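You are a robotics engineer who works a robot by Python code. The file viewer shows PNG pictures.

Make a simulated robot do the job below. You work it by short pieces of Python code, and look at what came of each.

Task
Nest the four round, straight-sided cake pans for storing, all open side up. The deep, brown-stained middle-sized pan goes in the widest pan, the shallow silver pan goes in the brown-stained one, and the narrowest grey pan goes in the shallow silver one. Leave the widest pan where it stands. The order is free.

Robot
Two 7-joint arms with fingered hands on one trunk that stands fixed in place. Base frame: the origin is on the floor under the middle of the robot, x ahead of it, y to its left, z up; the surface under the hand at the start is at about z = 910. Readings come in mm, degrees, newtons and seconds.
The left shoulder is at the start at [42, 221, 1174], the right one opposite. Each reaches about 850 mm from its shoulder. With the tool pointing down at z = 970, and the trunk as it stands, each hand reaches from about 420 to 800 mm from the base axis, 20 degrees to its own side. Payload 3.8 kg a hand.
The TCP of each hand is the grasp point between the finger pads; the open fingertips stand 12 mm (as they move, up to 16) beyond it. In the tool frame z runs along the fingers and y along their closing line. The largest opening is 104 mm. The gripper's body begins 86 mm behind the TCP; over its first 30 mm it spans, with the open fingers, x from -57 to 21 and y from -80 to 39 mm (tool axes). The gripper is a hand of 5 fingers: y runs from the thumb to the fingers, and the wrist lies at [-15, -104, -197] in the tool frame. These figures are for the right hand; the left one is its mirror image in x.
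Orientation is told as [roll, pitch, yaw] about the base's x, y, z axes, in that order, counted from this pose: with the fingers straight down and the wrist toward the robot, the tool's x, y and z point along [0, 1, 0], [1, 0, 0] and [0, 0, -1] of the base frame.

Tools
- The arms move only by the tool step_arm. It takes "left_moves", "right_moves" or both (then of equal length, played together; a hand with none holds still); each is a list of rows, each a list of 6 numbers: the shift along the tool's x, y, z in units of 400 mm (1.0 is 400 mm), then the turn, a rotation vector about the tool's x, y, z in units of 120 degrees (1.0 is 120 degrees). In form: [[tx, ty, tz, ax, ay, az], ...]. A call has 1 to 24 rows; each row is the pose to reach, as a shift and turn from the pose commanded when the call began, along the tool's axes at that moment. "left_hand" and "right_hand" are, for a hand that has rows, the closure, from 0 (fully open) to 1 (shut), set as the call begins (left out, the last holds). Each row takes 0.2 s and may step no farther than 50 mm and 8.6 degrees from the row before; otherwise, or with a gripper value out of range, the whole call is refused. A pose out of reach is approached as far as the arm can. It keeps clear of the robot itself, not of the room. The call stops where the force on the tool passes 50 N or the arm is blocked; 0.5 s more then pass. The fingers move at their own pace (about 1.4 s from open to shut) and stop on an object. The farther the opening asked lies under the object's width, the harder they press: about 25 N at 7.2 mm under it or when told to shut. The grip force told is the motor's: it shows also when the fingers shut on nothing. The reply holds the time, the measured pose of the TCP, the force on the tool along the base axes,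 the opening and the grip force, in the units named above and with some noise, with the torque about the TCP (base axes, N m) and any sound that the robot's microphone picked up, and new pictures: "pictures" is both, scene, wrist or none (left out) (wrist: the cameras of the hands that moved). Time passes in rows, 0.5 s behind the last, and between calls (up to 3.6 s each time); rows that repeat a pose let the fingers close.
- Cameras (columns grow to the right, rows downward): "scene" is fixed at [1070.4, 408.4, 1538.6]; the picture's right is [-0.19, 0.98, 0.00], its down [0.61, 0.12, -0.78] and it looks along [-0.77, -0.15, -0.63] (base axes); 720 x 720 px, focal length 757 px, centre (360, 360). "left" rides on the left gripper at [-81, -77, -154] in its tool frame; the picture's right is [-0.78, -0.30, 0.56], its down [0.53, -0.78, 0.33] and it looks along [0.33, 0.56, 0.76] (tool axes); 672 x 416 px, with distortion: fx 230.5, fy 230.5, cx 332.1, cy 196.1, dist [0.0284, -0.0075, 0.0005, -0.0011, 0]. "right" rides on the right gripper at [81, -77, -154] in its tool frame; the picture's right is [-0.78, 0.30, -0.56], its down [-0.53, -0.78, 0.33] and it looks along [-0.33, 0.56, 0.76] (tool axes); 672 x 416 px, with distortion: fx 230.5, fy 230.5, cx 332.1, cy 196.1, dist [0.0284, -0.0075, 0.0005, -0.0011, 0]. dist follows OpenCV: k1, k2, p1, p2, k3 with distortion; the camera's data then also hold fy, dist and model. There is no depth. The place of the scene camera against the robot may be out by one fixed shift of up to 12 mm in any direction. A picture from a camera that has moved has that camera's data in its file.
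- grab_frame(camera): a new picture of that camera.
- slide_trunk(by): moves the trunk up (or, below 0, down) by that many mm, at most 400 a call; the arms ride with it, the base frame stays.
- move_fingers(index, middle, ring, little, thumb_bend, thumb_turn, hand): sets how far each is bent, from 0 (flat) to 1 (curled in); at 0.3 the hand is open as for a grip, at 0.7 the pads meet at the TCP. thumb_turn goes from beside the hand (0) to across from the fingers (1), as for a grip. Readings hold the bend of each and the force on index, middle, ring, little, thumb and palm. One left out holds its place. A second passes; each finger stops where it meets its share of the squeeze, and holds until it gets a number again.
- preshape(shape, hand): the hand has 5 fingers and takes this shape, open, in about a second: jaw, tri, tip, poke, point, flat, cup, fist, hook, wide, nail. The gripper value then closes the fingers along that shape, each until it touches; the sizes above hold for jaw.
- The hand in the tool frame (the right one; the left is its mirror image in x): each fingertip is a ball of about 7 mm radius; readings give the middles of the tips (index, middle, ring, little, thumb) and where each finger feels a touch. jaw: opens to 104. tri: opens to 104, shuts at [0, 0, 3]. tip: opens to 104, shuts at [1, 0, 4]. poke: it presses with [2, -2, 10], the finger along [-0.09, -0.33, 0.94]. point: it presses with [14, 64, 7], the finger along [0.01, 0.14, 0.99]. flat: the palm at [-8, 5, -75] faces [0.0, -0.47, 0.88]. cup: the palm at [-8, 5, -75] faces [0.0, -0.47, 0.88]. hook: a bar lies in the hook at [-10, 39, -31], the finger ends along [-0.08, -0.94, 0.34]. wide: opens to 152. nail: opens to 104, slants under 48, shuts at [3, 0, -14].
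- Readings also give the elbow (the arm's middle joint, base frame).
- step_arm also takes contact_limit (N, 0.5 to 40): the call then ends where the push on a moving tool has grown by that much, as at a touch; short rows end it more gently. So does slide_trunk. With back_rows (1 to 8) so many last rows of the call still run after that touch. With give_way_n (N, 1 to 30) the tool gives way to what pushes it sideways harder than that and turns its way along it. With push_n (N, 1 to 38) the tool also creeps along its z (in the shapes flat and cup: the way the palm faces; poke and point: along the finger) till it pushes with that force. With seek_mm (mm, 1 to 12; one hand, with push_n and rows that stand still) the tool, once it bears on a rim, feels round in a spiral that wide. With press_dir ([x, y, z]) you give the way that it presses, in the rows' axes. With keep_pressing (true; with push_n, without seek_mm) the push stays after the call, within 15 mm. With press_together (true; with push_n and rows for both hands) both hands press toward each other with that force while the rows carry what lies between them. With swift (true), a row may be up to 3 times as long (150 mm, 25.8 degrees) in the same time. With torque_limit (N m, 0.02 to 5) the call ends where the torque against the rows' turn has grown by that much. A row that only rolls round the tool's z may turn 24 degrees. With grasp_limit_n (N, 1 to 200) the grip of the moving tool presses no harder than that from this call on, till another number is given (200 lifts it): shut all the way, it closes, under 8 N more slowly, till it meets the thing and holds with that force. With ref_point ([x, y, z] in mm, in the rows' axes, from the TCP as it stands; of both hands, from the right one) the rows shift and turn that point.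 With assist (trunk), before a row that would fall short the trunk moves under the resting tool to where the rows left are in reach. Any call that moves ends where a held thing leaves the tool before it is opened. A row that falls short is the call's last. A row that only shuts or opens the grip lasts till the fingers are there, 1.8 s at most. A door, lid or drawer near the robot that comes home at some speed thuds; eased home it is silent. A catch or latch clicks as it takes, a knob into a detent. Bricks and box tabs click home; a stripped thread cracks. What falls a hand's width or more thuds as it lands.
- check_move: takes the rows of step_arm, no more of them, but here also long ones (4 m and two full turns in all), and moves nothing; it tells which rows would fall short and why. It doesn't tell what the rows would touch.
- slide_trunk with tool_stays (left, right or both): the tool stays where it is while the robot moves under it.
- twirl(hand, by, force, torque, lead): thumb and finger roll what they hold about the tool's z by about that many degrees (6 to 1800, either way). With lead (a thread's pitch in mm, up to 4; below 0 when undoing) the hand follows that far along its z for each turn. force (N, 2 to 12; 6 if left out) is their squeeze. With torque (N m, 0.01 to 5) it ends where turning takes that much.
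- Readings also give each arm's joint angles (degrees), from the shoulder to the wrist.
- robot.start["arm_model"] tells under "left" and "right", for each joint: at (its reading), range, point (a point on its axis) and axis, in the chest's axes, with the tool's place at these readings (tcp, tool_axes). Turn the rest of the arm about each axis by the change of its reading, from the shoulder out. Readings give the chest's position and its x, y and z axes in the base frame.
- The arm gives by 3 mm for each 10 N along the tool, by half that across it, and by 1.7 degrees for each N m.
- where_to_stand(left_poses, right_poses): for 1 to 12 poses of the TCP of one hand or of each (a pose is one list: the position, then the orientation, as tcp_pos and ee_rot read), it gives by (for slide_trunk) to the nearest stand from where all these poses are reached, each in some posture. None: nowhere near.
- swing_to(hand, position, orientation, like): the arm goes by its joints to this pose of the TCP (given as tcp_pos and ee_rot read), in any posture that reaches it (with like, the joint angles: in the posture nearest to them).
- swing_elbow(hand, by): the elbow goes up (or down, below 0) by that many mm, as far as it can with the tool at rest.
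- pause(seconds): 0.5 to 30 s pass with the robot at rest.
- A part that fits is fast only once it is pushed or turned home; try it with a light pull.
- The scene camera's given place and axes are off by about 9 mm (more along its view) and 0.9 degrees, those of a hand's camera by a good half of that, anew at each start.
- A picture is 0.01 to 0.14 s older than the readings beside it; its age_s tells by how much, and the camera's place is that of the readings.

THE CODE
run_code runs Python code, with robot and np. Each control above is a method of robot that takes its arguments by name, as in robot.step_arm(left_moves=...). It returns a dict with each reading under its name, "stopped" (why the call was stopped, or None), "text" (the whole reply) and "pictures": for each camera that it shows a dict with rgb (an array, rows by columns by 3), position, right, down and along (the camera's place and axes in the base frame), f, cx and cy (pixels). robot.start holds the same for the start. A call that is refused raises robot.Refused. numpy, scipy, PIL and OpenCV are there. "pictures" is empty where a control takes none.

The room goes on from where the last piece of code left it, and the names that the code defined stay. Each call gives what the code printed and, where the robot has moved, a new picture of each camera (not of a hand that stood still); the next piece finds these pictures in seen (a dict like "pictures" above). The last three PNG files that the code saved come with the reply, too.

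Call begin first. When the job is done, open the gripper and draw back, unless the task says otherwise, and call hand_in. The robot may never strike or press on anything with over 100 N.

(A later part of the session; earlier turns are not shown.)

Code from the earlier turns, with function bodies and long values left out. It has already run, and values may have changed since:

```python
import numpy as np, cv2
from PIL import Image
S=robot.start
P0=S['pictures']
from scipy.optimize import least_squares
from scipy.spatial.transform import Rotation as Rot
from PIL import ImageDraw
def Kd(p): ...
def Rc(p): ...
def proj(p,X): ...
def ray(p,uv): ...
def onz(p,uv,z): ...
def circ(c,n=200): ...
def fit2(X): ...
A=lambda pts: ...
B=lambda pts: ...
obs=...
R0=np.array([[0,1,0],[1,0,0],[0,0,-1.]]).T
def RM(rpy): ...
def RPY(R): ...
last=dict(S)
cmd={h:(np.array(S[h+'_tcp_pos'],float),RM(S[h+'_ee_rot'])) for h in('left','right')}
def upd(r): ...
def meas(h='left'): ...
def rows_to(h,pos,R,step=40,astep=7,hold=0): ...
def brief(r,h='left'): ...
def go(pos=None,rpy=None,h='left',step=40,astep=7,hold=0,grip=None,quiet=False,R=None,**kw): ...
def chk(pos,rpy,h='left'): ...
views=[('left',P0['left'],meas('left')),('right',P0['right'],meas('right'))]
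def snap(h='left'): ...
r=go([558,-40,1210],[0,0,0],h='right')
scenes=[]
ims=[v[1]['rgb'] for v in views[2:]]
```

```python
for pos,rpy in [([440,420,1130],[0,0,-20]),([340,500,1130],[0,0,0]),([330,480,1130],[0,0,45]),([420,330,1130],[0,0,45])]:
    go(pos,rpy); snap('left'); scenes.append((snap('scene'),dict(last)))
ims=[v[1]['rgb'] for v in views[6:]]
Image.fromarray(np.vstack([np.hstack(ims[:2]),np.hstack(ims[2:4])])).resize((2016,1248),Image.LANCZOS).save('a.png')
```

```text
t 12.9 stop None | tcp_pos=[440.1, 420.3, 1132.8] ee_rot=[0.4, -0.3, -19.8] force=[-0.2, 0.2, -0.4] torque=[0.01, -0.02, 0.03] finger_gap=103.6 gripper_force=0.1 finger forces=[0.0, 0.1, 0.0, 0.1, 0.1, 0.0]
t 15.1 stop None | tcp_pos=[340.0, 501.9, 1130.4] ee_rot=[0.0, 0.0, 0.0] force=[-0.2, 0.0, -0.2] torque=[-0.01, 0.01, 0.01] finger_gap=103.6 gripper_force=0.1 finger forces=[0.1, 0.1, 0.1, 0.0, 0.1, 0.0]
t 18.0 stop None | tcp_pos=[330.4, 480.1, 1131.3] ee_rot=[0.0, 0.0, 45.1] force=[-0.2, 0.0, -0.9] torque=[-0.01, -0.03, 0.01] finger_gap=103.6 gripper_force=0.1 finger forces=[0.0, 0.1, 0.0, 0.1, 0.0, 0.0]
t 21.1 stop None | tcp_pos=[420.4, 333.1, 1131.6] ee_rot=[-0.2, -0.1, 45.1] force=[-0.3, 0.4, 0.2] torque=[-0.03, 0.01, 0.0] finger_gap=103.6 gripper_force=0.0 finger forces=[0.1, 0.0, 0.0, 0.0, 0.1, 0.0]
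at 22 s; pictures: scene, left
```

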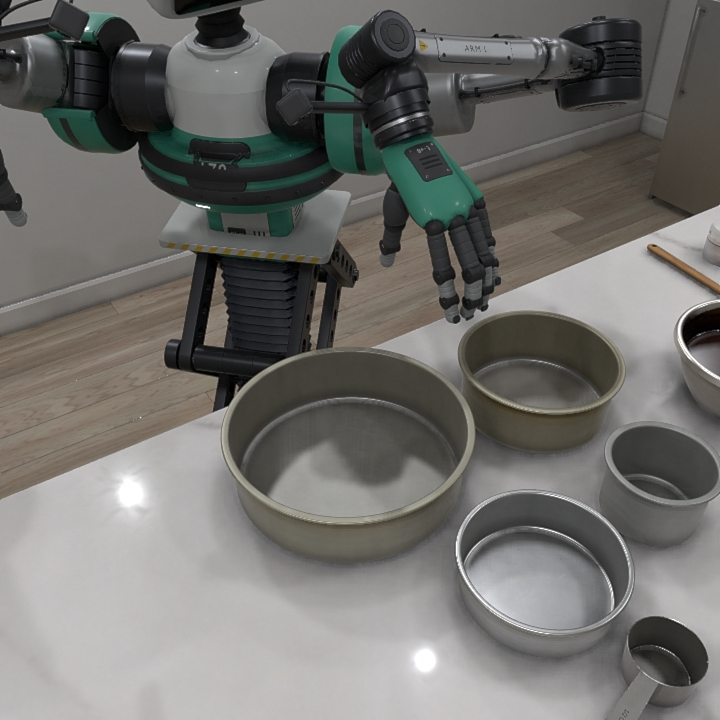

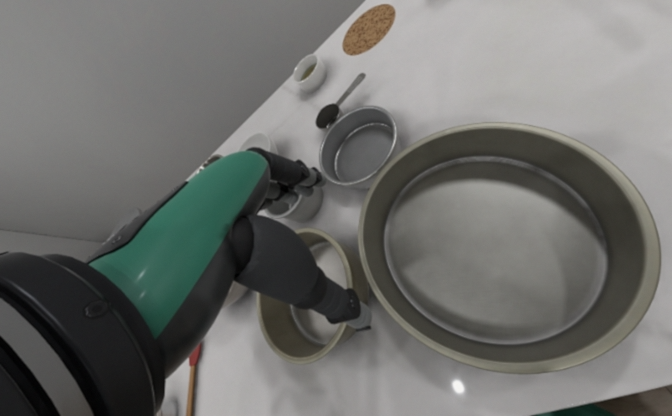

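View /workdir/runs/start0/a.png

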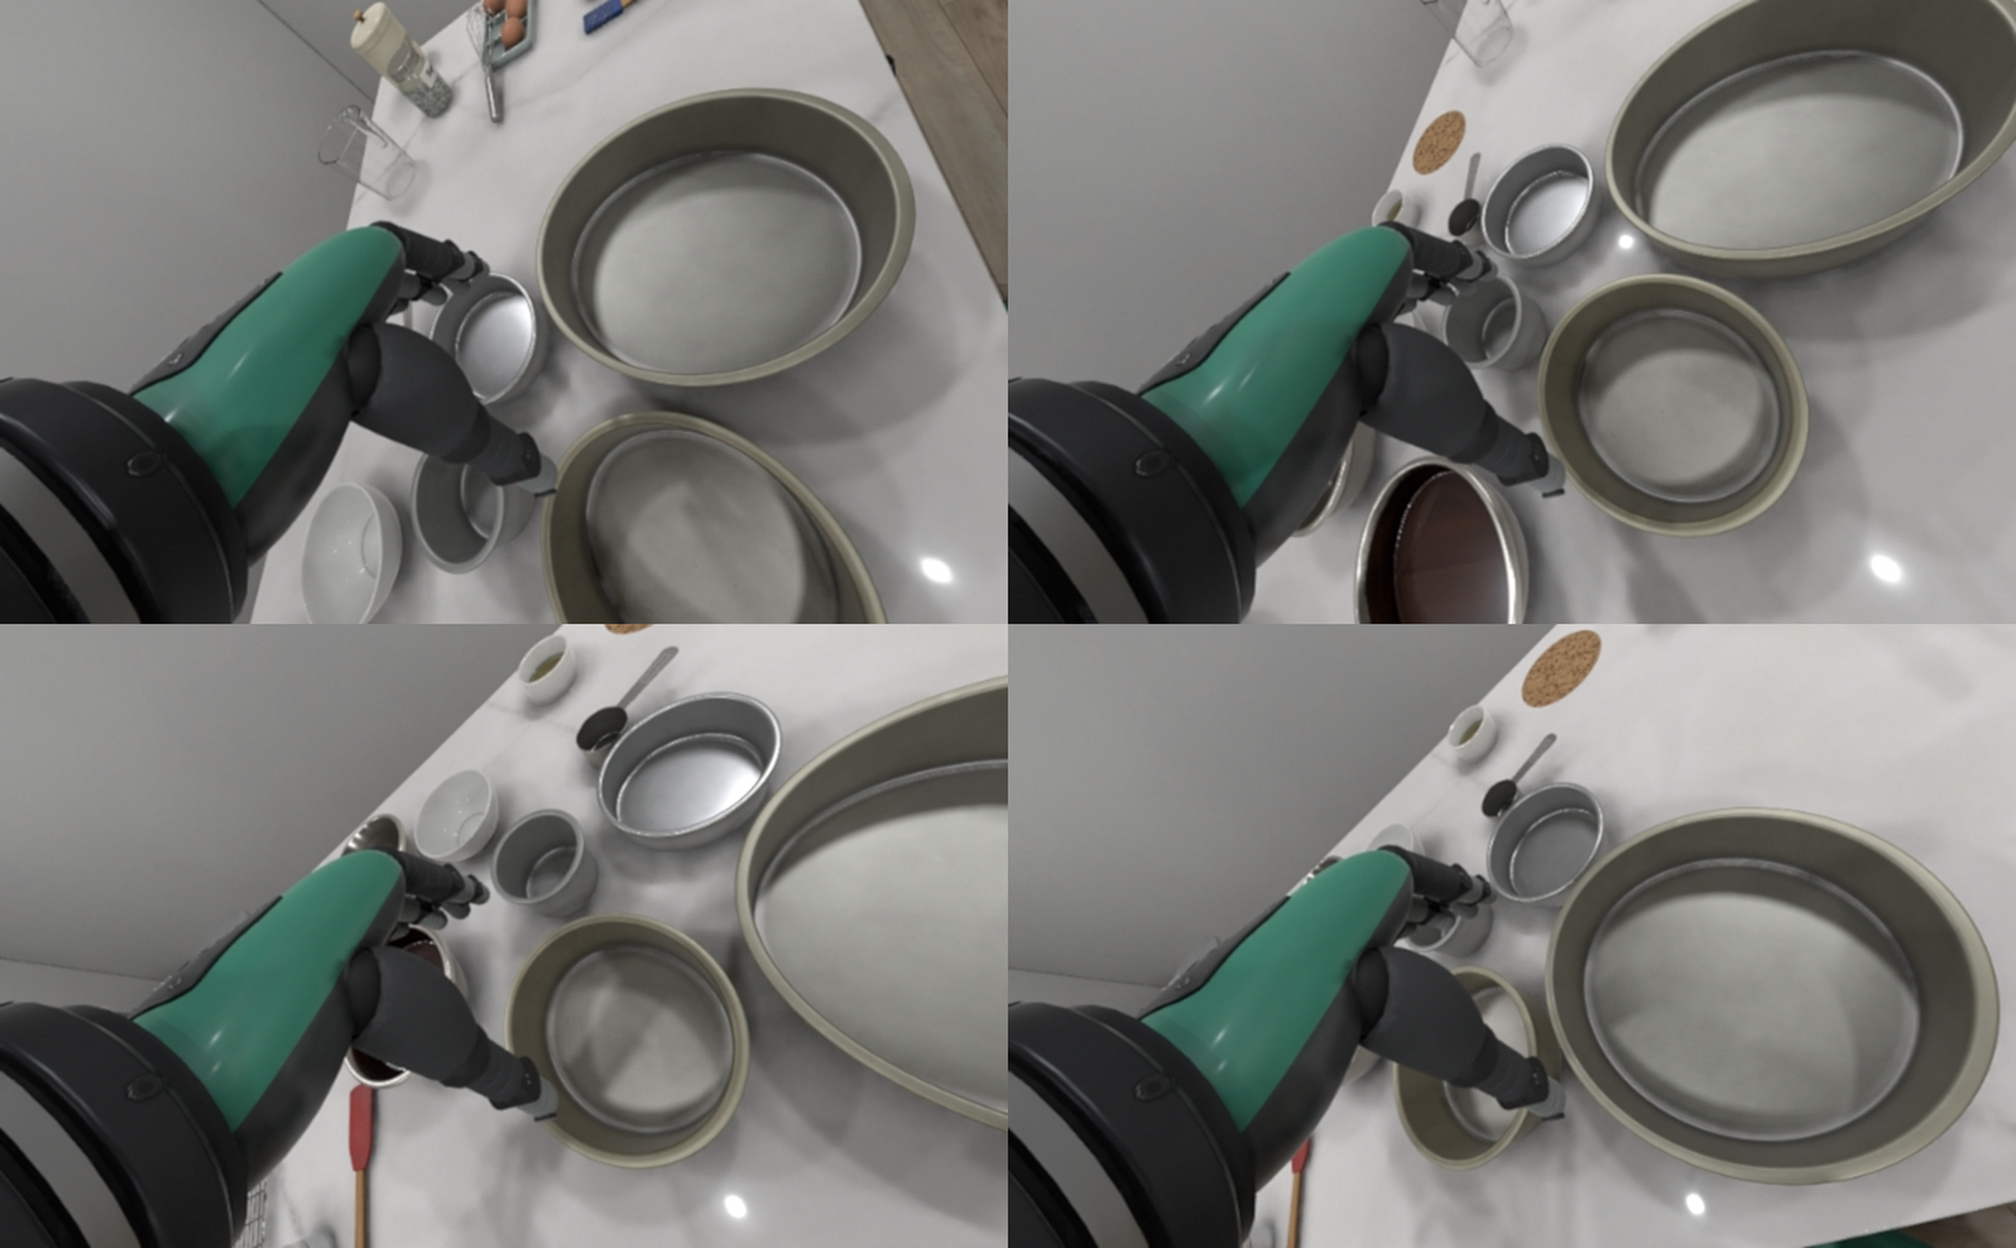

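```python
def C(pts):
    q=np.array(pts,float); q[:,0]%=1008; q[:,1]%=624; return (q+.5)/1.5-.5
O=[]  # (pan, view index or 'scene', uv)
for k,o in obs.items():
    for cam,uv in o.items(): O.append((k,{'left':0,'right':1,'scene':'scene'}[cam],uv))
O+=[('S',2,C([(584,255),(690,171),(761,222),(660,319),(620,195),(732,287)])),
('G',2,C([(553,398),(615,335),(687,408),(625,472)])),
('W',2,C([(794,185),(900,46)])),('B',2,C([(737,495),(890,372)])),
('S',3,C([(1697,300),(1845,201),(1865,421)])),('G',3,C([(1589,462),(1660,389),(1770,505),(1703,575)])),
('S',4,C([(609,985),(720,885),(861,995),(760,1095)])),('G',4,C([(522,961),(578,1020)])),('B',4,C([(522,1140)])),('W',4,C([(950,1116)])),
('S',5,C([(1521,985),(1603,903),(1688,990),(1605,1076)])),('G',5,C([(1474,1165)])),('W',5,C([(1717,965)])),
('W',6,C([(537,265),(750,88),(915,205),(700,386)])),('B',6,C([(542,520),(650,412)])),('G',6,C([(412,510),(458,573)])),('S',6,C([(537,315),(497,272)])),
('B',7,C([(1538,395),(1660,274),(1808,415),(1690,535)])),('W',7,C([(1605,165),(1745,260)])),('S',7,C([(1481,218),(1560,143),(1594,178),(1520,259)])),('G',7,C([(1524,310),(1478,365)])),
('B',8,C([(506,1025),(620,913),(748,1045),(635,1168)])),('W',8,C([(736,885)])),('S',8,C([(597,790),(725,692),(782,735),(655,839)])),('G',8,C([(491,870),(550,809),(586,845),(525,904)])),
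('W',9,C([(1545,985),(1765,807),(1999,1010),(1800,1185)])),('S',9,C([(1486,860),(1565,783),(1605,820)])),('B',9,C([(1394,1085),(1452,1170),(1470,967)]))]
def corr(p,e):
    q=dict(p); R=Rc(p); Rn=Rot.from_rotvec(np.radians(e[3:6])).as_matrix()@R
    q['position']=p['position']+R.T@e[:3]; q['right'],q['down'],q['along']=Rn
    return q
names='WBSG'
def unpack(x): return {k:x[4*i:4*i+4] for i,k in enumerate(names)},{'left':x[16:22],'right':x[22:28],'scene':x[28:34]}
def getp(v,E):
    return corr(P0['scene'],E['scene']) if v=='scene' else corr(views[v][1],E[views[v][0]])
def pxres(p,c,uv):
    X=onz(p,uv,c[2]); d=X[:,:2]-c[:2]; rr=np.hypot(*d.T); n=np.c_[d/rr[:,None],np.zeros(len(d))]
    Xc=np.array([c[0],c[1],c[2]])+n*c[3]; t=np.c_[-n[:,1],n[:,0],n[:,2]]
    a=proj(p,Xc); tt=proj(p,Xc+t)-a; tt/=np.linalg.norm(tt,axis=1)[:,None]
    e=uv-a; return e[:,0]*tt[:,1]-e[:,1]*tt[:,0]
def res(x):
    Pn,E=unpack(x)
    r=[pxres(getp(v,E),Pn[k],uv)/0.8 for k,v,uv in O]
    r+=[E['left']/np.array([3,3,3,.35,.35,.35]),E['right']/np.array([3,3,3,.35,.35,.35]),E['scene']/np.array([9,9,10,.6,.6,.6])]
    return np.concatenate(r)
x0=np.r_[488,262,978,138,328,470,978,99,606,483,955,84,478,603,978,60,np.zeros(18)]
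r=least_squares(res,x0,loss='soft_l1'); Pn,E=unpack(r.x); X1=r.x
print(Pn,E,np.std(r.fun)); print(np.sqrt(np.diag(np.linalg.inv(r.jac.T@r.jac))))
def overlay(p,circs,s=2,crop=None):
    im=Image.fromarray(p['rgb']); im=im.resize((int(im.width*s),int(im.height*s)),Image.LANCZOS); d=ImageDraw.Draw(im)
    for c in circs:
        X=circ(c,90); ok=((X-p['position'])@p['along'])/np.linalg.norm(X-p['position'],axis=1)>0.45
        for u,v in (proj(p,X[ok])+.5)*s-.5 if ok.any() else []: d.ellipse([u-1,v-1,u+1,v+1],fill=(255,0,0))
    return im.crop([int(a*s) for a in crop]) if crop else im
cs=list(Pn.values())+[np.r_[c[:2],912,c[3]-8] for c in Pn.values()]
overlay(getp('scene',E),cs,3,(200,280,720,720)).save('a.png')
ims=[np.array(overlay(getp(v,E),cs,1.5)) for v in (2,3,7,9)]
Image.fromarray(np.vstack([np.hstack(ims[:2]),np.hstack(ims[2:4])])).save('b.png')
```

```text
{'W': array([480.18, 268.18, 980.76, 136.22]), 'B': array([323.63, 469.58, 981.52,  97.62]), 'S': array([594.22, 480.77, 955.59,  82.58]), 'G': array([471.12, 594.89, 981.7 ,  58.96])} {'left': array([-0.14,  1.03,  4.  ,  0.66, -0.43, -0.64]), 'right': array([-1.71, -1.8 , -5.19, -0.05,  0.32, -0.11]), 'scene': array([ -7.8 , -12.23,   4.1 ,  -0.07,   0.52,   0.38])} 1.0438711354223287
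[0.52 0.65 3.55 0.29 0.53 0.57 3.56 0.33 0.54 0.63 3.61 0.29 0.56 0.61 3.6  0.31 1.95 1.56 2.71 0.16 0.17 0.14 2.58 2.46 4.1  0.33 0.45 0.33 4.16 4.56 2.64
 0.25 0.27 0.2 ]
at 22 s; pictures: a.png
```

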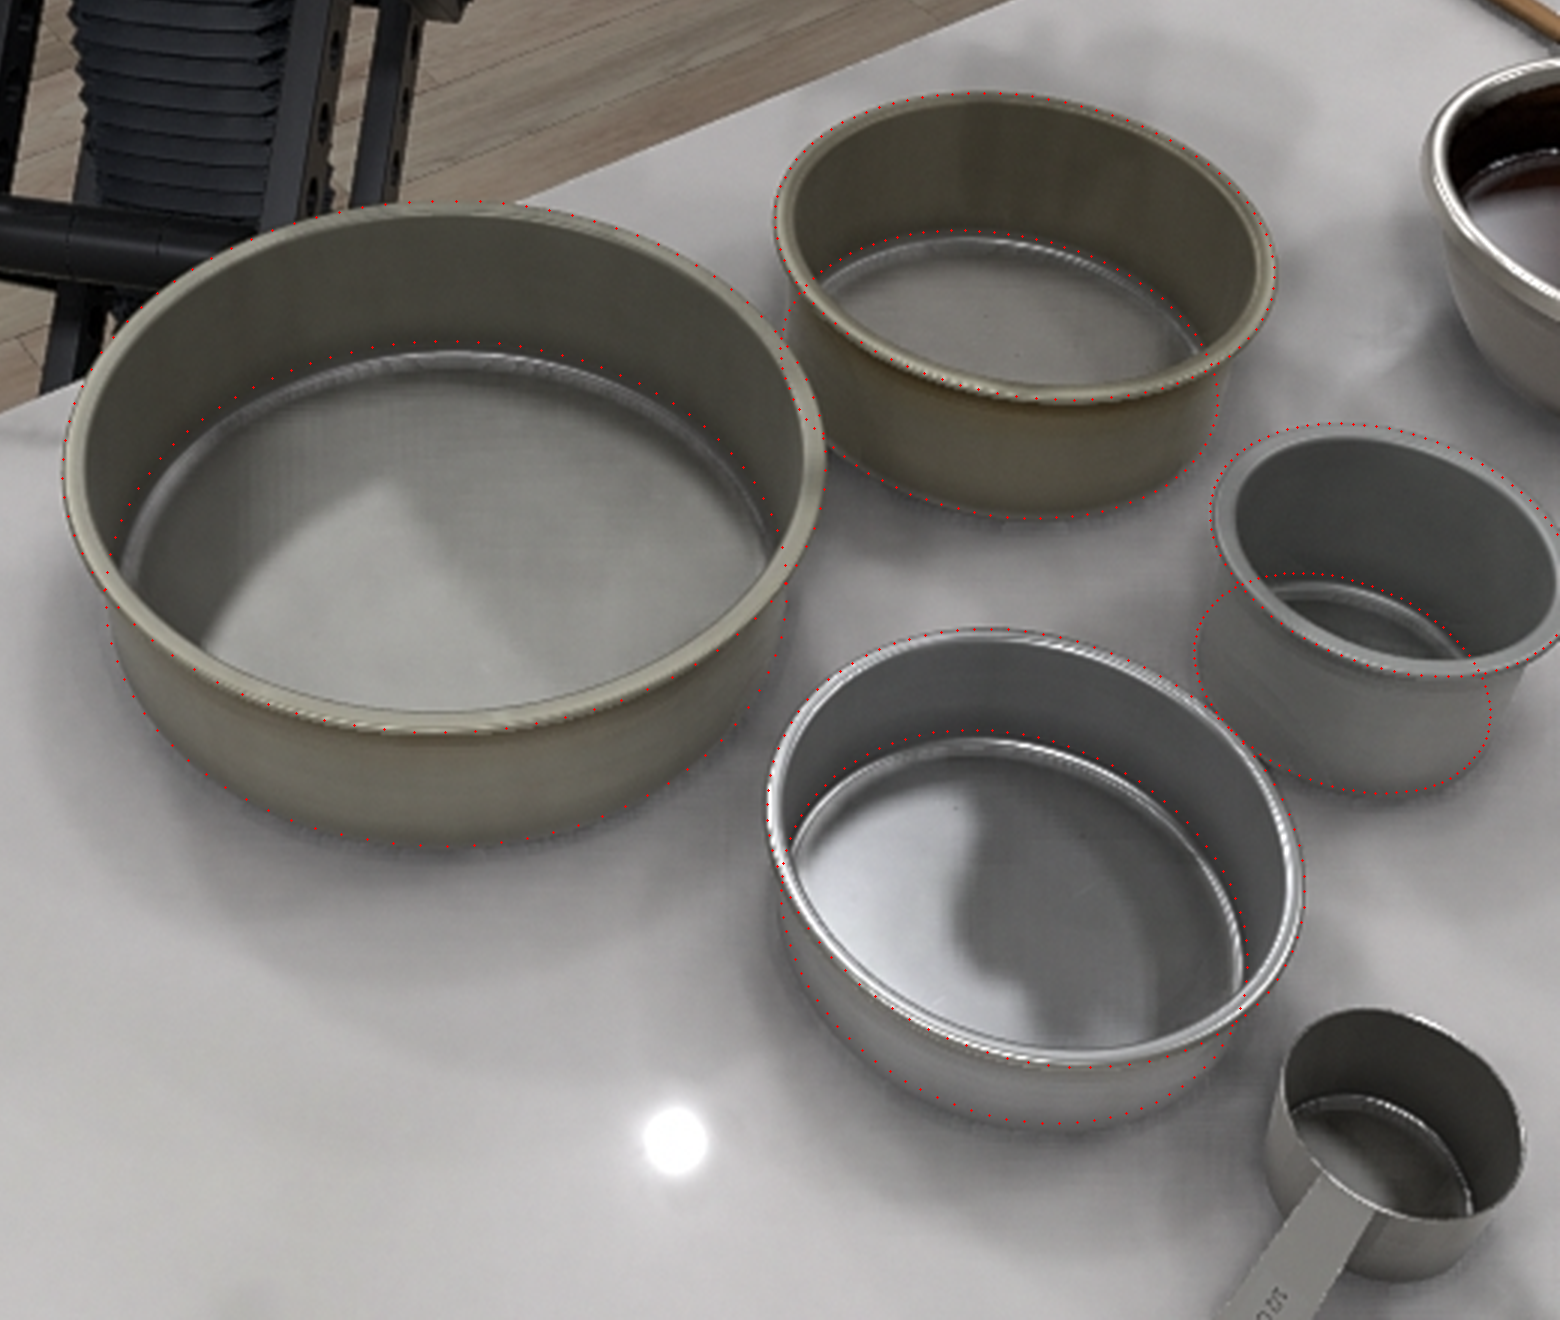

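```python
r=go([520,380,1130],[0,0,90]); print(r['text'])
tiles=[]
def tile(box=(330,120,630,420),s=2):
    p=robot.grab_frame(camera='scene')['pictures']['scene']
    return np.array(Image.fromarray(p['rgb']).crop(box).resize((int((box[2]-box[0])*s),int((box[3]-box[1])*s)),Image.LANCZOS))
for b in (0.3,0.2,0.1,0.0):
    r=upd(robot.move_fingers(index=b,middle=b,ring=b,little=b,thumb_bend=b,hand='left'))
    print(b,r['left_bend'],r['left_finger_gap'],r['left_fingertips']); tiles.append(tile((320,140,660,440)))
r=upd(robot.preshape(shape='wide',hand='left')); print('wide',r['left_bend'],r['left_finger_gap'],r['left_fingertips']); tiles.append(tile((320,140,660,440)))
r=go(grip=0.2,hold=4); print('wide .2',r['left_bend'],r['left_finger_gap'],r['left_fingertips']); tiles.append(tile((320,140,660,440)))
Image.fromarray(np.vstack([np.hstack(tiles[:3]),np.hstack(tiles[3:])])).save('a.png')
```

```text
t 24.0 stop None | tcp_pos=[519.3, 380.3, 1132.1] ee_rot=[-0.1, 0.2, 90.3] force=[-0.7, 0.4, -0.4] torque=[-0.02, 0.01, 0.0] finger_gap=103.6 gripper_force=0.0 finger forces=[0.1, 0.0, 0.0, 0.0, 0.0, 0.0]
time_s: 24.0
left_tcp_pos: [519.3, 380.3, 1132.1]
left_ee_rot: [-0.1, 0.2, 90.3]
left_force: [-0.7, 0.4, -0.4]
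left_torque: [-0.02, 0.01, 0.0]
left_finger_gap: 103.6
left_gripper_force: 0.0
left_shape: jaw
left_bend: [0.3, 0.3, 0.3, 0.3, 0.3, 0.97]
left_finger forces: [0.1, 0.0, 0.0, 0.0, 0.0, 0.0]
left_fingertips: [[-5.6, 58.0, 3.0], [11.4, 59.3, 4.0], [27.4, 60.1, -0.1], [43.5, 56.9, -18.6], [-0.1, -58.9, 1.6]]
left_joint angles: [-35.6, 134.7, 47.9, 87.0, 88.7, -105.4, 115.0]
left_elbow: [203.5, 413.6, 1325.5]
right_tcp_pos: [557.3, -40.7, 1211.4]
right_ee_rot: [0.1, 0.1, 0.0]
right_force: [0.4, -0.2, -0.1]
right_torque: [-0.03, -0.02, 0.01]
right_finger_gap: 103.8
right_gripper_force: 0.0
right_shape: jaw
right_bend: [0.3, 0.3, 0.3, 0.3, 0.3, 0.97]
right_finger forces: [0.0, 0.0, 0.0, 0.0, 0.0, 0.0]
right_fingertips: [[6.3, 58.2, 2.8], [-11.4, 58.4, 3.9], [-28.2, 59.4, -0.3], [-42.9, 56.8, -19.2], [-0.6, -59.1, 1.4]]
right_joint angles: [124.6, 25.4, -87.9, 83.8, -97.7, 87.4, -121.6]
right_elbow: [285.5, -320.9, 1305.0]
left joints allow a turn about the tool's z of: [200.0, -30.0]
trunk travel left (down, up): [-250.0, 206.0]
chest position: [3.8, 0.9, 1177.6]
chest axes: [[0.9937, 0.0, -0.1124], [0.0, 1.0, -0.0001], [0.1124, 0.0001, 0.9937]]
0.3 [0.3, 0.3, 0.3, 0.3, 0.3, 0.97] 103.0 [[-5.6, 58.0, 3.0], [11.4, 59.3, 4.0], [27.4, 60.1, -0.1], [43.5, 56.9, -18.6], [-0.1, -58.9, 1.6]]
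0.2 [0.22, 0.2, 0.2, 0.21, 0.23, 0.97] 120.9 [[-6.0, 67.4, -1.2], [11.3, 75.9, 1.1], [28.4, 74.5, -5.6], [45.7, 63.3, -23.3], [0.8, -67.0, -1.2]]
0.1 [0.13, 0.1, 0.1, 0.11, 0.15, 0.97] 141.0 [[-8.5, 82.7, -10.9], [12.0, 92.4, -7.4], [31.5, 86.4, -13.4], [48.4, 68.7, -29.0], [2.0, -72.4, -3.8]]
0.0 [0.01, 0.0, 0.0, 0.0, 0.03, 0.97] 159.1 [[-11.6, 96.0, -23.5], [10.9, 106.2, -20.6], [31.8, 98.1, -23.0], [53.4, 74.7, -35.5], [0.8, -77.7, -6.4]]
wide [0.14, 0.14, 0.12, 0.0, 0.0, 1.0] 151.0 [[-5.9, 83.1, -14.7], [10.8, 85.5, -13.8], [28.2, 84.4, -17.3], [45.6, 78.0, -37.9], [0.2, -83.2, -14.9]]
t 31.6 stop None | tcp_pos=[519.7, 381.8, 1131.0] ee_rot=[-0.1, 0.2, 90.2] force=[-0.4, 0.3, 0.9] torque=[-0.04, 0.03, 0.03] finger_gap=122.2 gripper_force=0.0 finger forces=[0.1, 0.1, 0.0, 0.0, 0.0, 0.1]
wide .2 [0.26, 0.25, 0.24, 0.2, 0.0, 0.98] 122.2 [[-6.1, 66.7, -2.2], [10.9, 68.0, -0.8], [27.8, 68.7, -5.0], [43.8, 64.4, -25.1], [-0.1, -68.0, -2.9]]
at 32 s; pictures: scene, left
```

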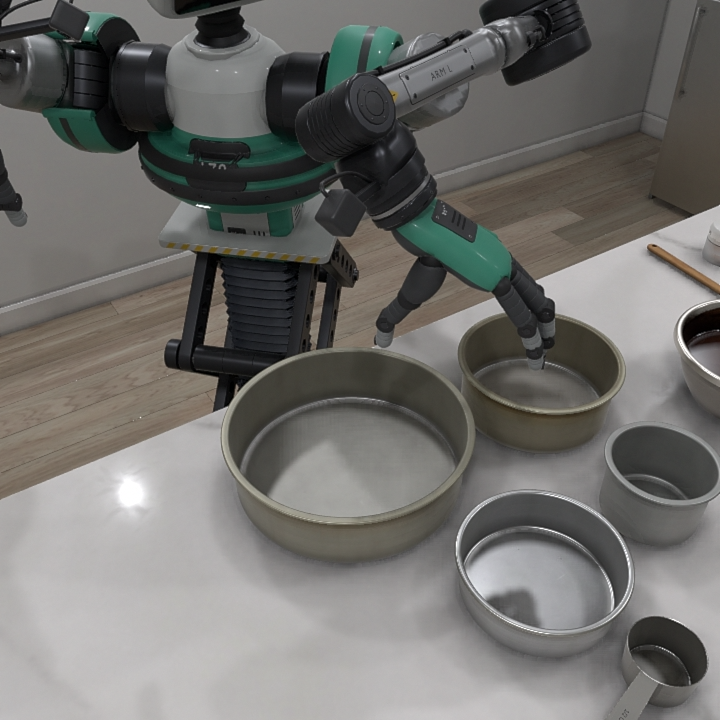

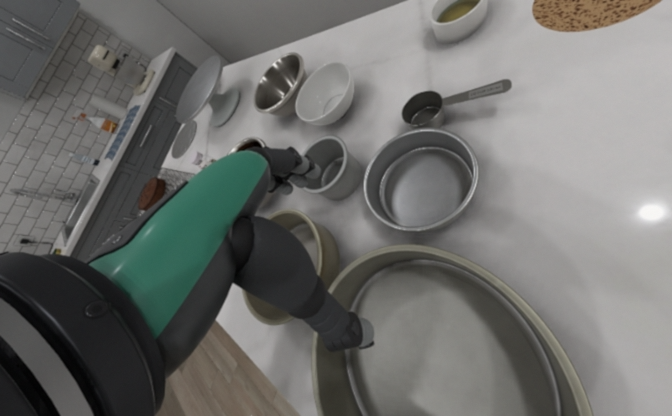

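View /workdir/runs/start0/a.png

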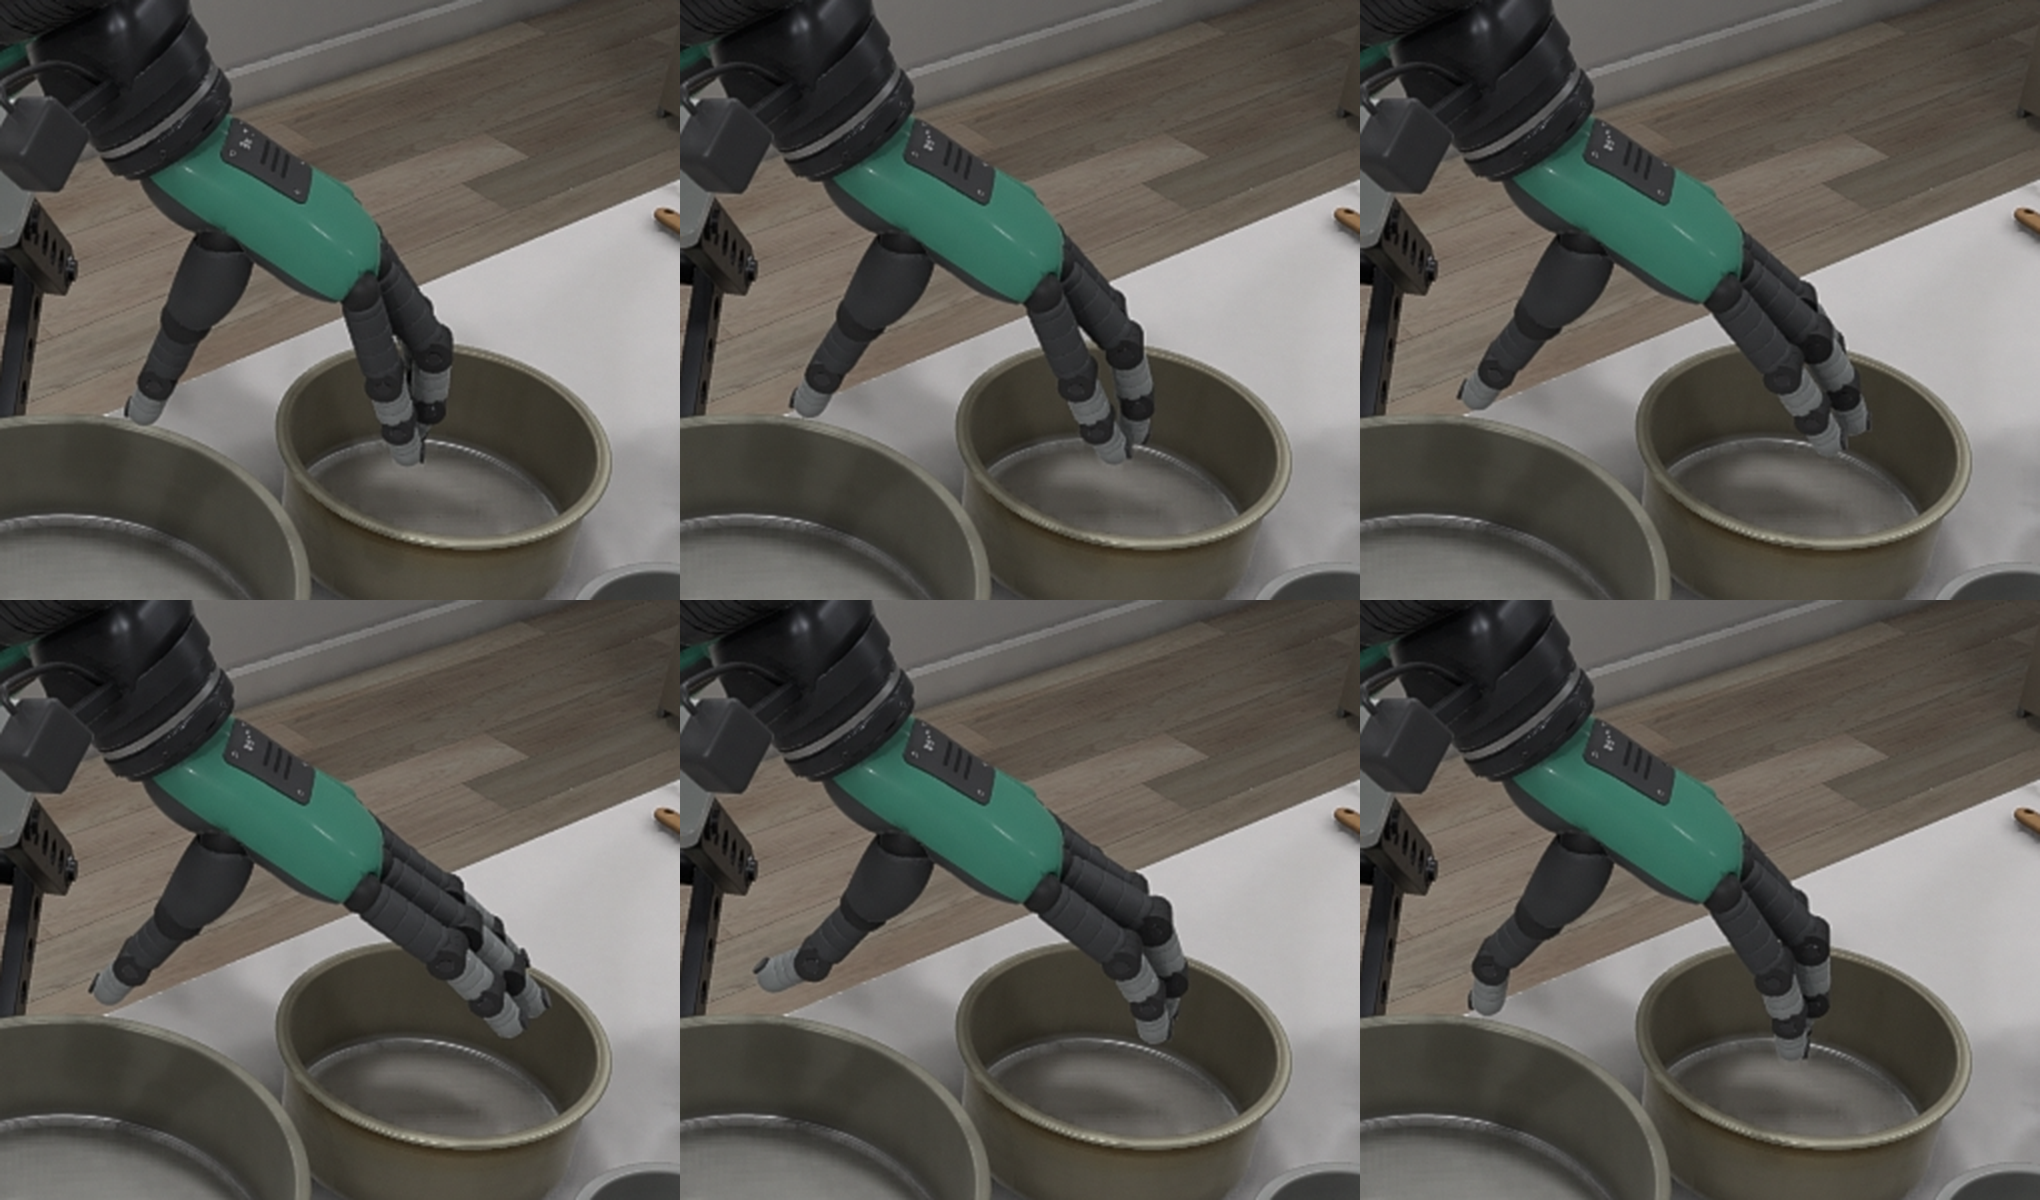

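```python
def fing(**k):
    r=upd(robot.move_fingers(hand='left',**k))
    print('bend',r['left_bend'],'F',r['left_finger forces'],'tips',r['left_fingertips'],'force',r['left_force'],'stop',r['stopped'])
    for l in r['text'].split('\n'):
        if any(w in l.lower() for w in('sound','heard','touch')): print('   >>',l)
    return r
def tipsw():
    p,R=meas(); return p+np.array(last['left_fingertips'])@R.T
r=upd(robot.preshape(shape='wide',hand='left'))
r=go(grip=0,hold=3)
fing(index=.35,middle=.35,ring=.35,little=.4)
rpyB=[0,-3,30]; RB=RM(rpyB)
def tcp_for(Cw,R,ct): return np.array(Cw,float)-R@np.array(ct,float)
Bc=Pn['B'][:2]; Wc=Pn['W'][:2]; Sc=Pn['S'][:2]; Gc=Pn['G'][:2]
ctB=[5.5,-8,-10]
for c,z in((Bc,955),(Bc,1070),(Wc,1070),(Wc,955),(Sc,940),(Sc,1060),(Gc,975),(Gc,1090)):
    print(c,z); chk(tcp_for([*c,z],RB,ctB),rpyB)
go(tcp_for([*Bc,1100],RB,ctB),rpyB)
r=go(tcp_for([*Bc,1025],RB,ctB),rpyB,step=20); print(tipsw(),r['left_joint angles'])
```

```text
t 33.4 stop None | tcp_pos=[519.7, 381.8, 1131.0] ee_rot=[-0.1, 0.2, 90.2] force=[-0.3, 0.0, 0.4] torque=[0.01, 0.03, -0.01] finger_gap=151.4 gripper_force=0.0 finger forces=[0.1, 0.1, 0.0, 0.0, 0.0, 0.1]
bend [0.3, 0.33, 0.34, 0.33, 0.0, 1.0] F [0.0, 0.0, 0.1, 0.1, 0.0, 0.0] tips [[-7.1, 61.1, 0.3], [11.1, 54.1, 3.0], [26.5, 54.7, 0.1], [45.5, 54.7, -17.5], [-0.5, -83.8, -16.7]] force [0.6, 0.6, -0.1] stop None
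[323.63 469.58] 955
every row is in reach
left fingertips at the last pose, as now bent (base frame): [[390.0, 493.0, 949.0], [376.0, 506.0, 946.0], [367.0, 519.0, 949.0], [358.0, 535.0, 967.0], [261.0, 426.0, 958.0]]
[323.63 469.58] 1070
every row is in reach
left fingertips at the last pose, as now bent (base frame): [[390.0, 493.0, 1064.0], [376.0, 506.0, 1061.0], [367.0, 519.0, 1064.0], [358.0, 535.0, 1082.0], [261.0, 426.0, 1073.0]]
[480.18 268.18] 1070
every row is in reach
left fingertips at the last pose, as now bent (base frame): [[547.0, 292.0, 1064.0], [533.0, 305.0, 1061.0], [524.0, 318.0, 1064.0], [515.0, 334.0, 1082.0], [418.0, 225.0, 1073.0]]
[480.18 268.18] 955
every row is in reach
left fingertips at the last pose, as now bent (base frame): [[547.0, 292.0, 949.0], [533.0, 305.0, 946.0], [524.0, 318.0, 949.0], [515.0, 334.0, 967.0], [418.0, 225.0, 958.0]]
[594.22 480.77] 940
every row is in reach
left fingertips at the last pose, as now bent (base frame): [[661.0, 505.0, 934.0], [647.0, 518.0, 931.0], [638.0, 531.0, 934.0], [629.0, 546.0, 952.0], [531.0, 438.0, 943.0]]
[594.22 480.77] 1060
every row is in reach
left fingertips at the last pose, as now bent (base frame): [[661.0, 505.0, 1054.0], [647.0, 518.0, 1051.0], [638.0, 531.0, 1054.0], [629.0, 546.0, 1072.0], [531.0, 438.0, 1063.0]]
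[471.12 594.89] 975
every row is in reach
left fingertips at the last pose, as now bent (base frame): [[538.0, 619.0, 969.0], [523.0, 631.0, 966.0], [514.0, 645.0, 969.0], [505.0, 660.0, 987.0], [408.0, 552.0, 978.0]]
[471.12 594.89] 1090
every row is in reach
left fingertips at the last pose, as now bent (base frame): [[538.0, 619.0, 1084.0], [523.0, 631.0, 1081.0], [514.0, 645.0, 1084.0], [505.0, 660.0, 1102.0], [408.0, 552.0, 1093.0]]
t 37.2 stop None | tcp_pos=[333.9, 469.7, 1090.4] ee_rot=[-0.1, -3.0, 30.1] force=[-0.3, -0.5, -0.8] torque=[0.01, 0.08, 0.01] finger_gap=122.9 gripper_force=0.1 finger forces=[0.0, 0.0, 0.1, 0.1, 0.0, 0.0]
t 38.4 stop None | tcp_pos=[333.4, 469.7, 1016.6] ee_rot=[0.0, -2.9, 30.1] force=[-0.5, -0.4, -0.2] torque=[0.02, 0.02, -0.01] finger_gap=122.9 gripper_force=0.0 finger forces=[0.0, 0.0, 0.0, 0.1, 0.0, 0.0]
[[ 381.62  490.26 1015.33]
 [ 374.72  506.6  1015.04]
 [ 365.75  519.43 1019.38]
 [ 351.89  529.43 1032.65]
 [ 260.51  426.87 1029.04]] [-20.4, 45.6, 56.5, 138.5, 49.1, -97.9, 30.4]
at 38 s; pictures: scene, left
```

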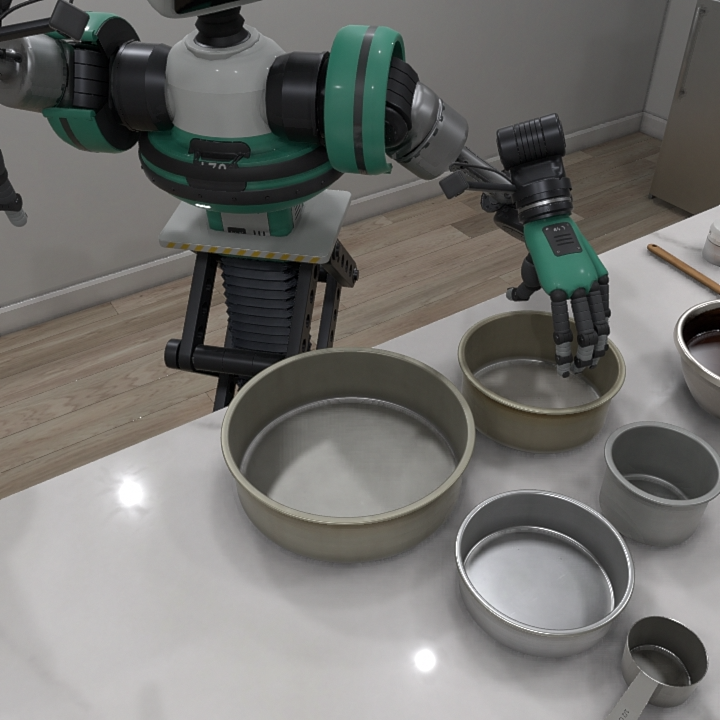

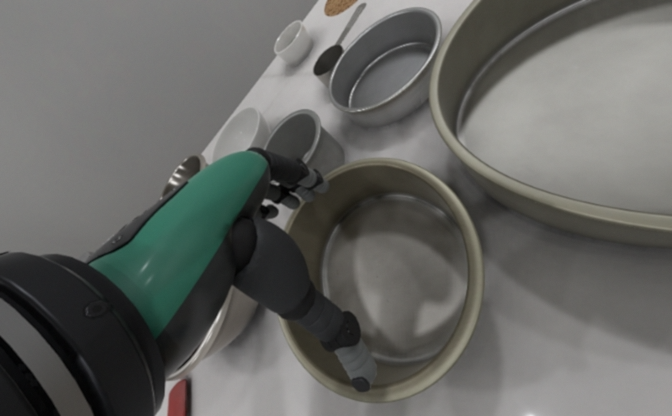

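```python
print(last['left_elbow'], onz(getp('scene',E),[(0,497),(720,208)],908))
p=corr(seen['left'],E['left'])
im=overlay(p,list(Pn.values()),3,(230,100,560,416)); 
d=ImageDraw.Draw(im)
for u,v in (proj(p,tipsw())+.5)*3-.5-[690,300]: d.ellipse([u-3,v-3,u+3,v+3],fill=(0,255,0))
im.save('a.png')
ps=corr(seen['scene'],E['scene'])
im=overlay(ps,list(Pn.values()),4,(440,230,660,460)); d=ImageDraw.Draw(im)
for u,v in (proj(ps,tipsw())+.5)*4-.5-[1760,920]: d.ellipse([u-3,v-3,u+3,v+3],fill=(0,255,0))
im.save('b.png')
```

```text
[-28.4, 446.7, 1002.1] [[ 594.67  -99.28  908.  ]
 [-275.55  789.13  908.  ]]
at 38 s; pictures: a.png, b.png
```

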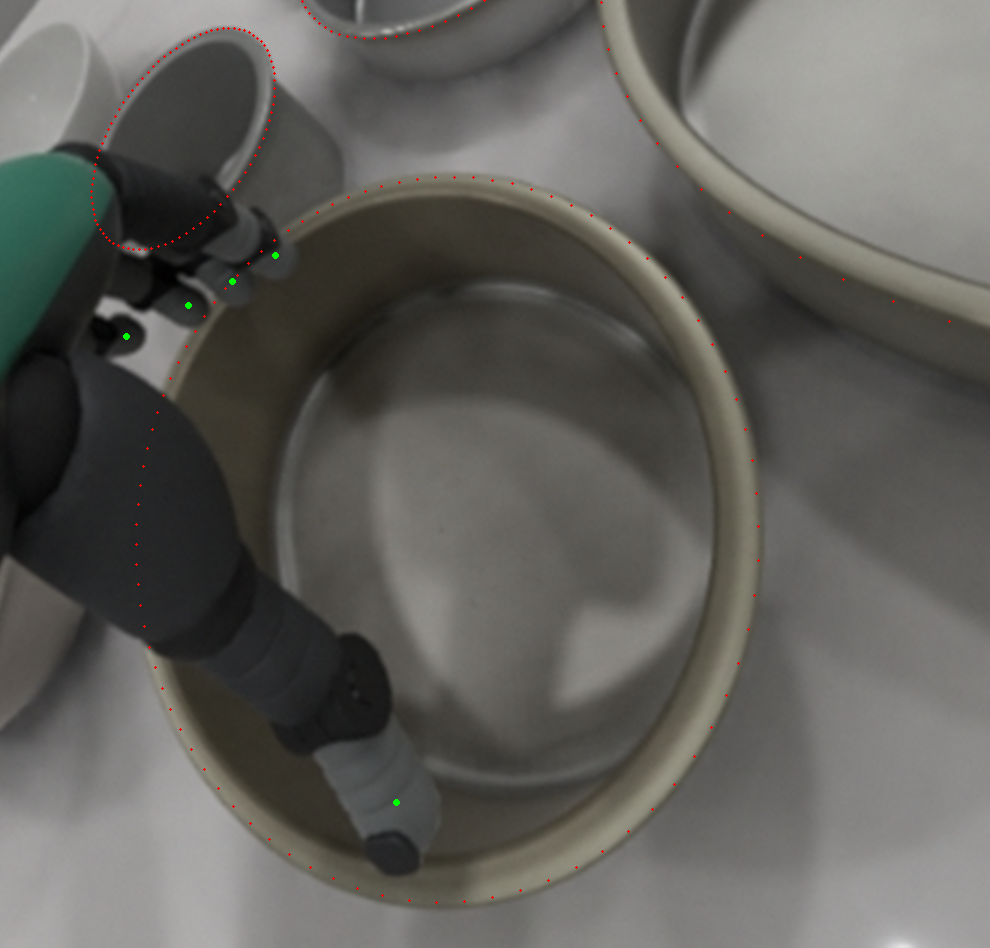

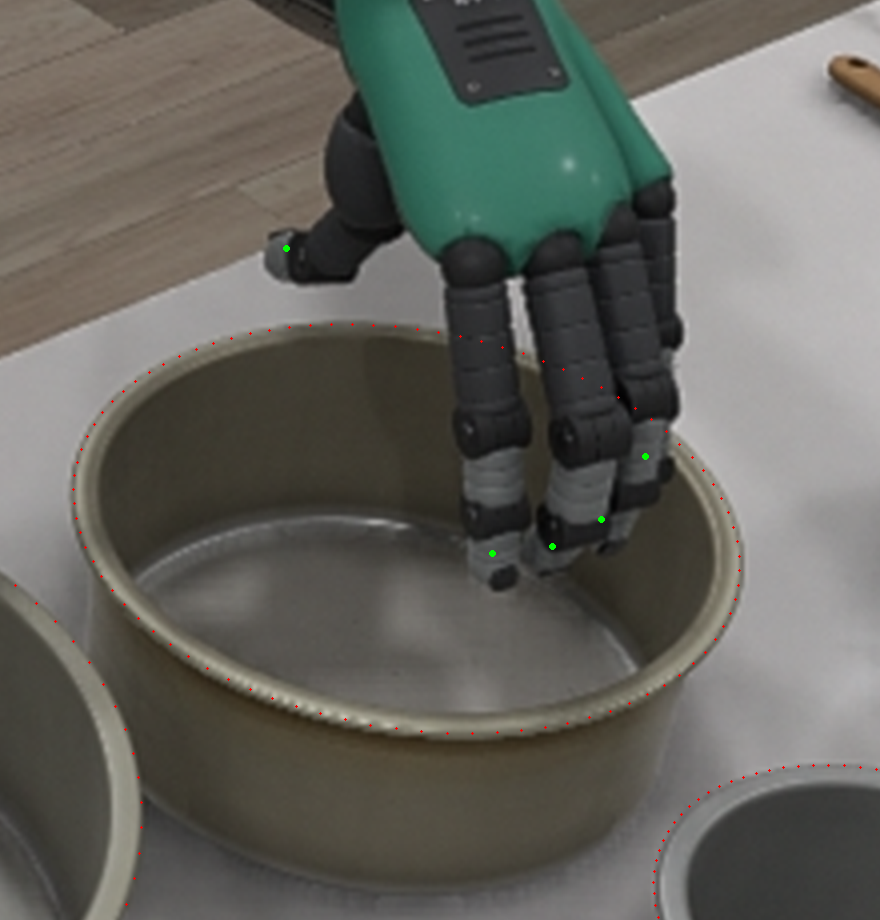

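```python
r=upd(robot.swing_elbow(hand='left',by=120)); brief(r); print(r['left_elbow'],r['left_joint angles'])
ct=[5.5,-13,-10]
go(tcp_for([*Bc,1025],RB,ct),rpyB)
r=go(tcp_for([*Bc,990],RB,ct),rpyB,step=8,contact_limit=4); print(r['left_elbow'],r['left_joint angles'])
```

```text
t 40.0 stop None | tcp_pos=[333.1, 469.6, 1017.0] ee_rot=[0.0, -2.9, 30.1] force=[0.1, 0.2, -0.2] torque=[-0.01, 0.0, -0.03] finger_gap=122.8 gripper_force=0.1 finger forces=[0.0, 0.0, 0.0, 0.0, 0.0, 0.0]
[-86.6, 480.0, 1117.2] [-59.7, 55.8, 79.6, 138.4, 60.6, -77.6, 44.2]
t 40.7 stop None | tcp_pos=[337.5, 472.3, 1018.3] ee_rot=[0.0, -2.9, 30.1] force=[0.0, 0.3, 0.3] torque=[0.02, 0.01, -0.01] finger_gap=122.8 gripper_force=0.0 finger forces=[0.0, 0.0, 0.1, 0.0, 0.1, 0.0]
t 42.6 stop None | tcp_pos=[338.4, 472.6, 980.9] ee_rot=[0.0, -2.9, 30.1] force=[0.4, 0.2, 0.4] torque=[0.02, 0.01, 0.04] finger_gap=122.9 gripper_force=0.0 finger forces=[0.0, 0.0, 0.0, 0.0, 0.0, 0.0]
[-79.3, 468.1, 1079.8] [-49.1, 52.4, 65.6, 137.4, 52.5, -77.5, 41.4]
at 43 s; pictures: scene, left
```

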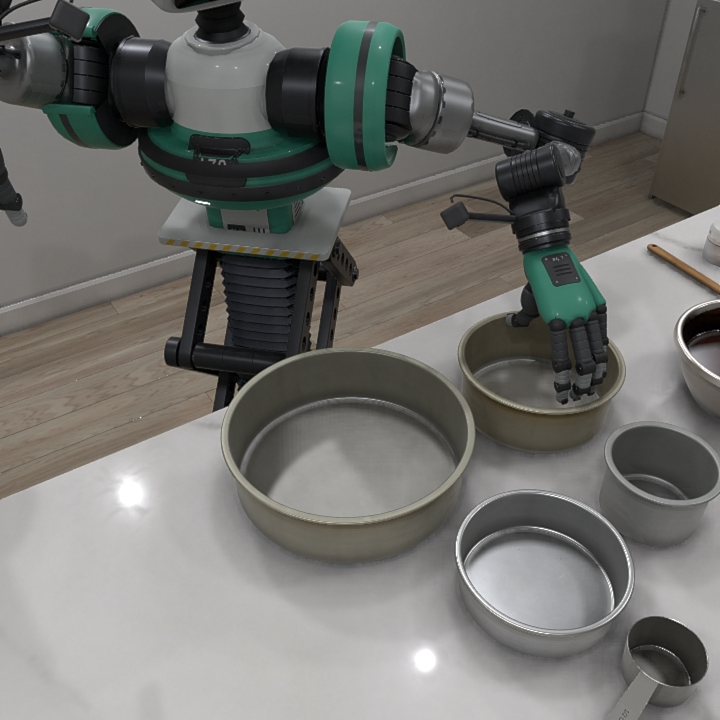

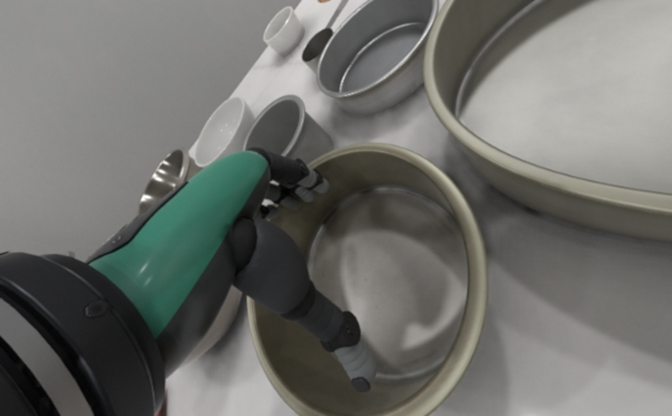

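```python
r=go(tcp_for([*Bc,955],RB,ct),rpyB,step=8,contact_limit=4); print(r['left_elbow'],r['left_joint angles'])
if not r['stopped']:
    r=go(tcp_for([*Bc,955],RB,[5.5,-3,-10]),rpyB,step=2,contact_limit=2)
    print(np.hypot(*(tipsw()[:,:2]-Bc).T),tipsw()[:,2])
    fing(index=.18,middle=.22,ring=.22)
    print(np.hypot(*(tipsw()[:,:2]-Bc).T),tipsw()[:,2])
    fing(index=.12,middle=.17,ring=.17)
    print(np.hypot(*(tipsw()[:,:2]-Bc).T),tipsw()[:,2]); print(last['text'])
```

```text
t 44.3 stop None | tcp_pos=[338.5, 472.2, 946.4] ee_rot=[0.0, -2.9, 30.1] force=[0.3, -0.3, -0.5] torque=[0.04, -0.03, 0.01] finger_gap=122.9 gripper_force=0.0 finger forces=[0.0, 0.0, 0.0, 0.1, 0.0, 0.1]
[-87.5, 458.7, 1062.5] [-46.7, 49.0, 57.6, 136.9, 46.2, -74.2, 40.6]
t 45.9 stop None | tcp_pos=[329.0, 467.8, 945.8] ee_rot=[0.0, -2.9, 30.1] force=[0.3, 0.5, -0.8] torque=[-0.01, 0.03, -0.04] finger_gap=122.1 gripper_force=0.8 finger forces=[0.0, 0.0, 0.0, 0.0, 0.9, 0.1]
   >> left_touch: [-, -, -, -, [-4.3, -93.0, -17.0]]
[56.79 58.42 61.01 62.67 79.47] [944.53 944.24 948.58 961.85 956.61]
bend [0.19, 0.21, 0.21, 0.4, 0.03, 1.0] F [3.8, 2.8, 2.5, 0.1, 7.5, 0.0] tips [[-6.6, 73.5, -5.2], [12.0, 74.9, 1.0], [29.2, 72.4, -3.5], [42.4, 46.7, -13.7], [0.7, -78.1, -11.3]] force [-0.5, -0.6, 0.5] stop None
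   >> left_touch: [[-11.2, 82.0, -1.3], [16.1, 81.5, -1.1], [33.3, 77.5, -3.5], -, [-3.5, -87.5, -13.6]]
[77.22 78.41 79.28 62.08 75.42] [954.06 947.96 952.38 961.52 953.82]
bend [0.17, 0.21, 0.18, 0.4, 0.01, 1.0] F [0.0, 0.0, 0.8, 0.1, 1.9, 0.0] tips [[-6.2, 75.1, -6.0], [12.0, 74.9, 1.0], [28.6, 76.2, -6.2], [42.4, 46.7, -13.7], [0.6, -74.2, -9.1]] force [0.5, -0.1, -0.3] stop None
   >> left_touch: [-, -, [33.8, 81.6, -2.2], -, [-0.4, -85.3, -10.4]]
[79.2  78.94 83.   62.28 70.95] [957.65 950.65 957.91 963.81 952.67]
time_s: 48.6
left_tcp_pos: [329.3, 467.3, 947.6]
left_ee_rot: [0.0, -3.1, 30.1]
left_force: [0.5, -0.1, -0.3]
left_mean force: [-0.18, -0.33, 0.34]
left_torque: [0.0, 0.0, -0.02]
left_finger_gap: 136.6
left_gripper_force: 1.7
left_shape: fingers
left_bend: [0.17, 0.21, 0.18, 0.4, 0.01, 1.0]
left_finger forces: [0.0, 0.0, 0.8, 0.1, 1.9, 0.0]
left_fingertips: [[-6.2, 75.1, -6.0], [12.0, 74.9, 1.0], [28.6, 76.2, -6.2], [42.4, 46.7, -13.7], [0.6, -74.2, -9.1]]
left_touch: [-, -, [33.8, 81.6, -2.2], -, [-0.4, -85.3, -10.4]]
left_joint angles: [-47.5, 46.7, 58.2, 139.1, 45.7, -74.5, 40.1]
left_elbow: [-94.4, 449.0, 1059.1]
right_tcp_pos: [558.5, -40.6, 1210.7]
right_ee_rot: [0.1, 0.1, 0.0]
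right_force: [-0.1, -0.3, -0.1]
right_mean force: [0.24, -0.24, -0.04]
right_torque: [0.01, -0.01, 0.01]
right_finger_gap: 103.8
right_gripper_force: 0.1
right_shape: jaw
right_bend: [0.3, 0.3, 0.3, 0.3, 0.3, 0.97]
right_finger forces: [0.0, 0.0, 0.0, 0.0, 0.1, 0.1]
right_fingertips: [[6.3, 58.2, 2.8], [-11.4, 58.4, 3.9], [-28.2, 59.4, -0.3], [-42.9, 56.8, -19.2], [-0.6, -59.1, 1.4]]
right_joint angles: [124.0, 25.6, -88.3, 84.2, -97.9, 87.0, -121.4]
right_elbow: [284.7, -320.6, 1310.8]
trunk travel left (down, up): [-255.0, 201.0]
chest position: [2.9, 0.5, 1183.0]
chest axes: [[0.9941, -0.0001, -0.1082], [0.0, 1.0, -0.0002], [0.1082, 0.0002, 0.9941]]
at 49 s; pictures: scene, left
```

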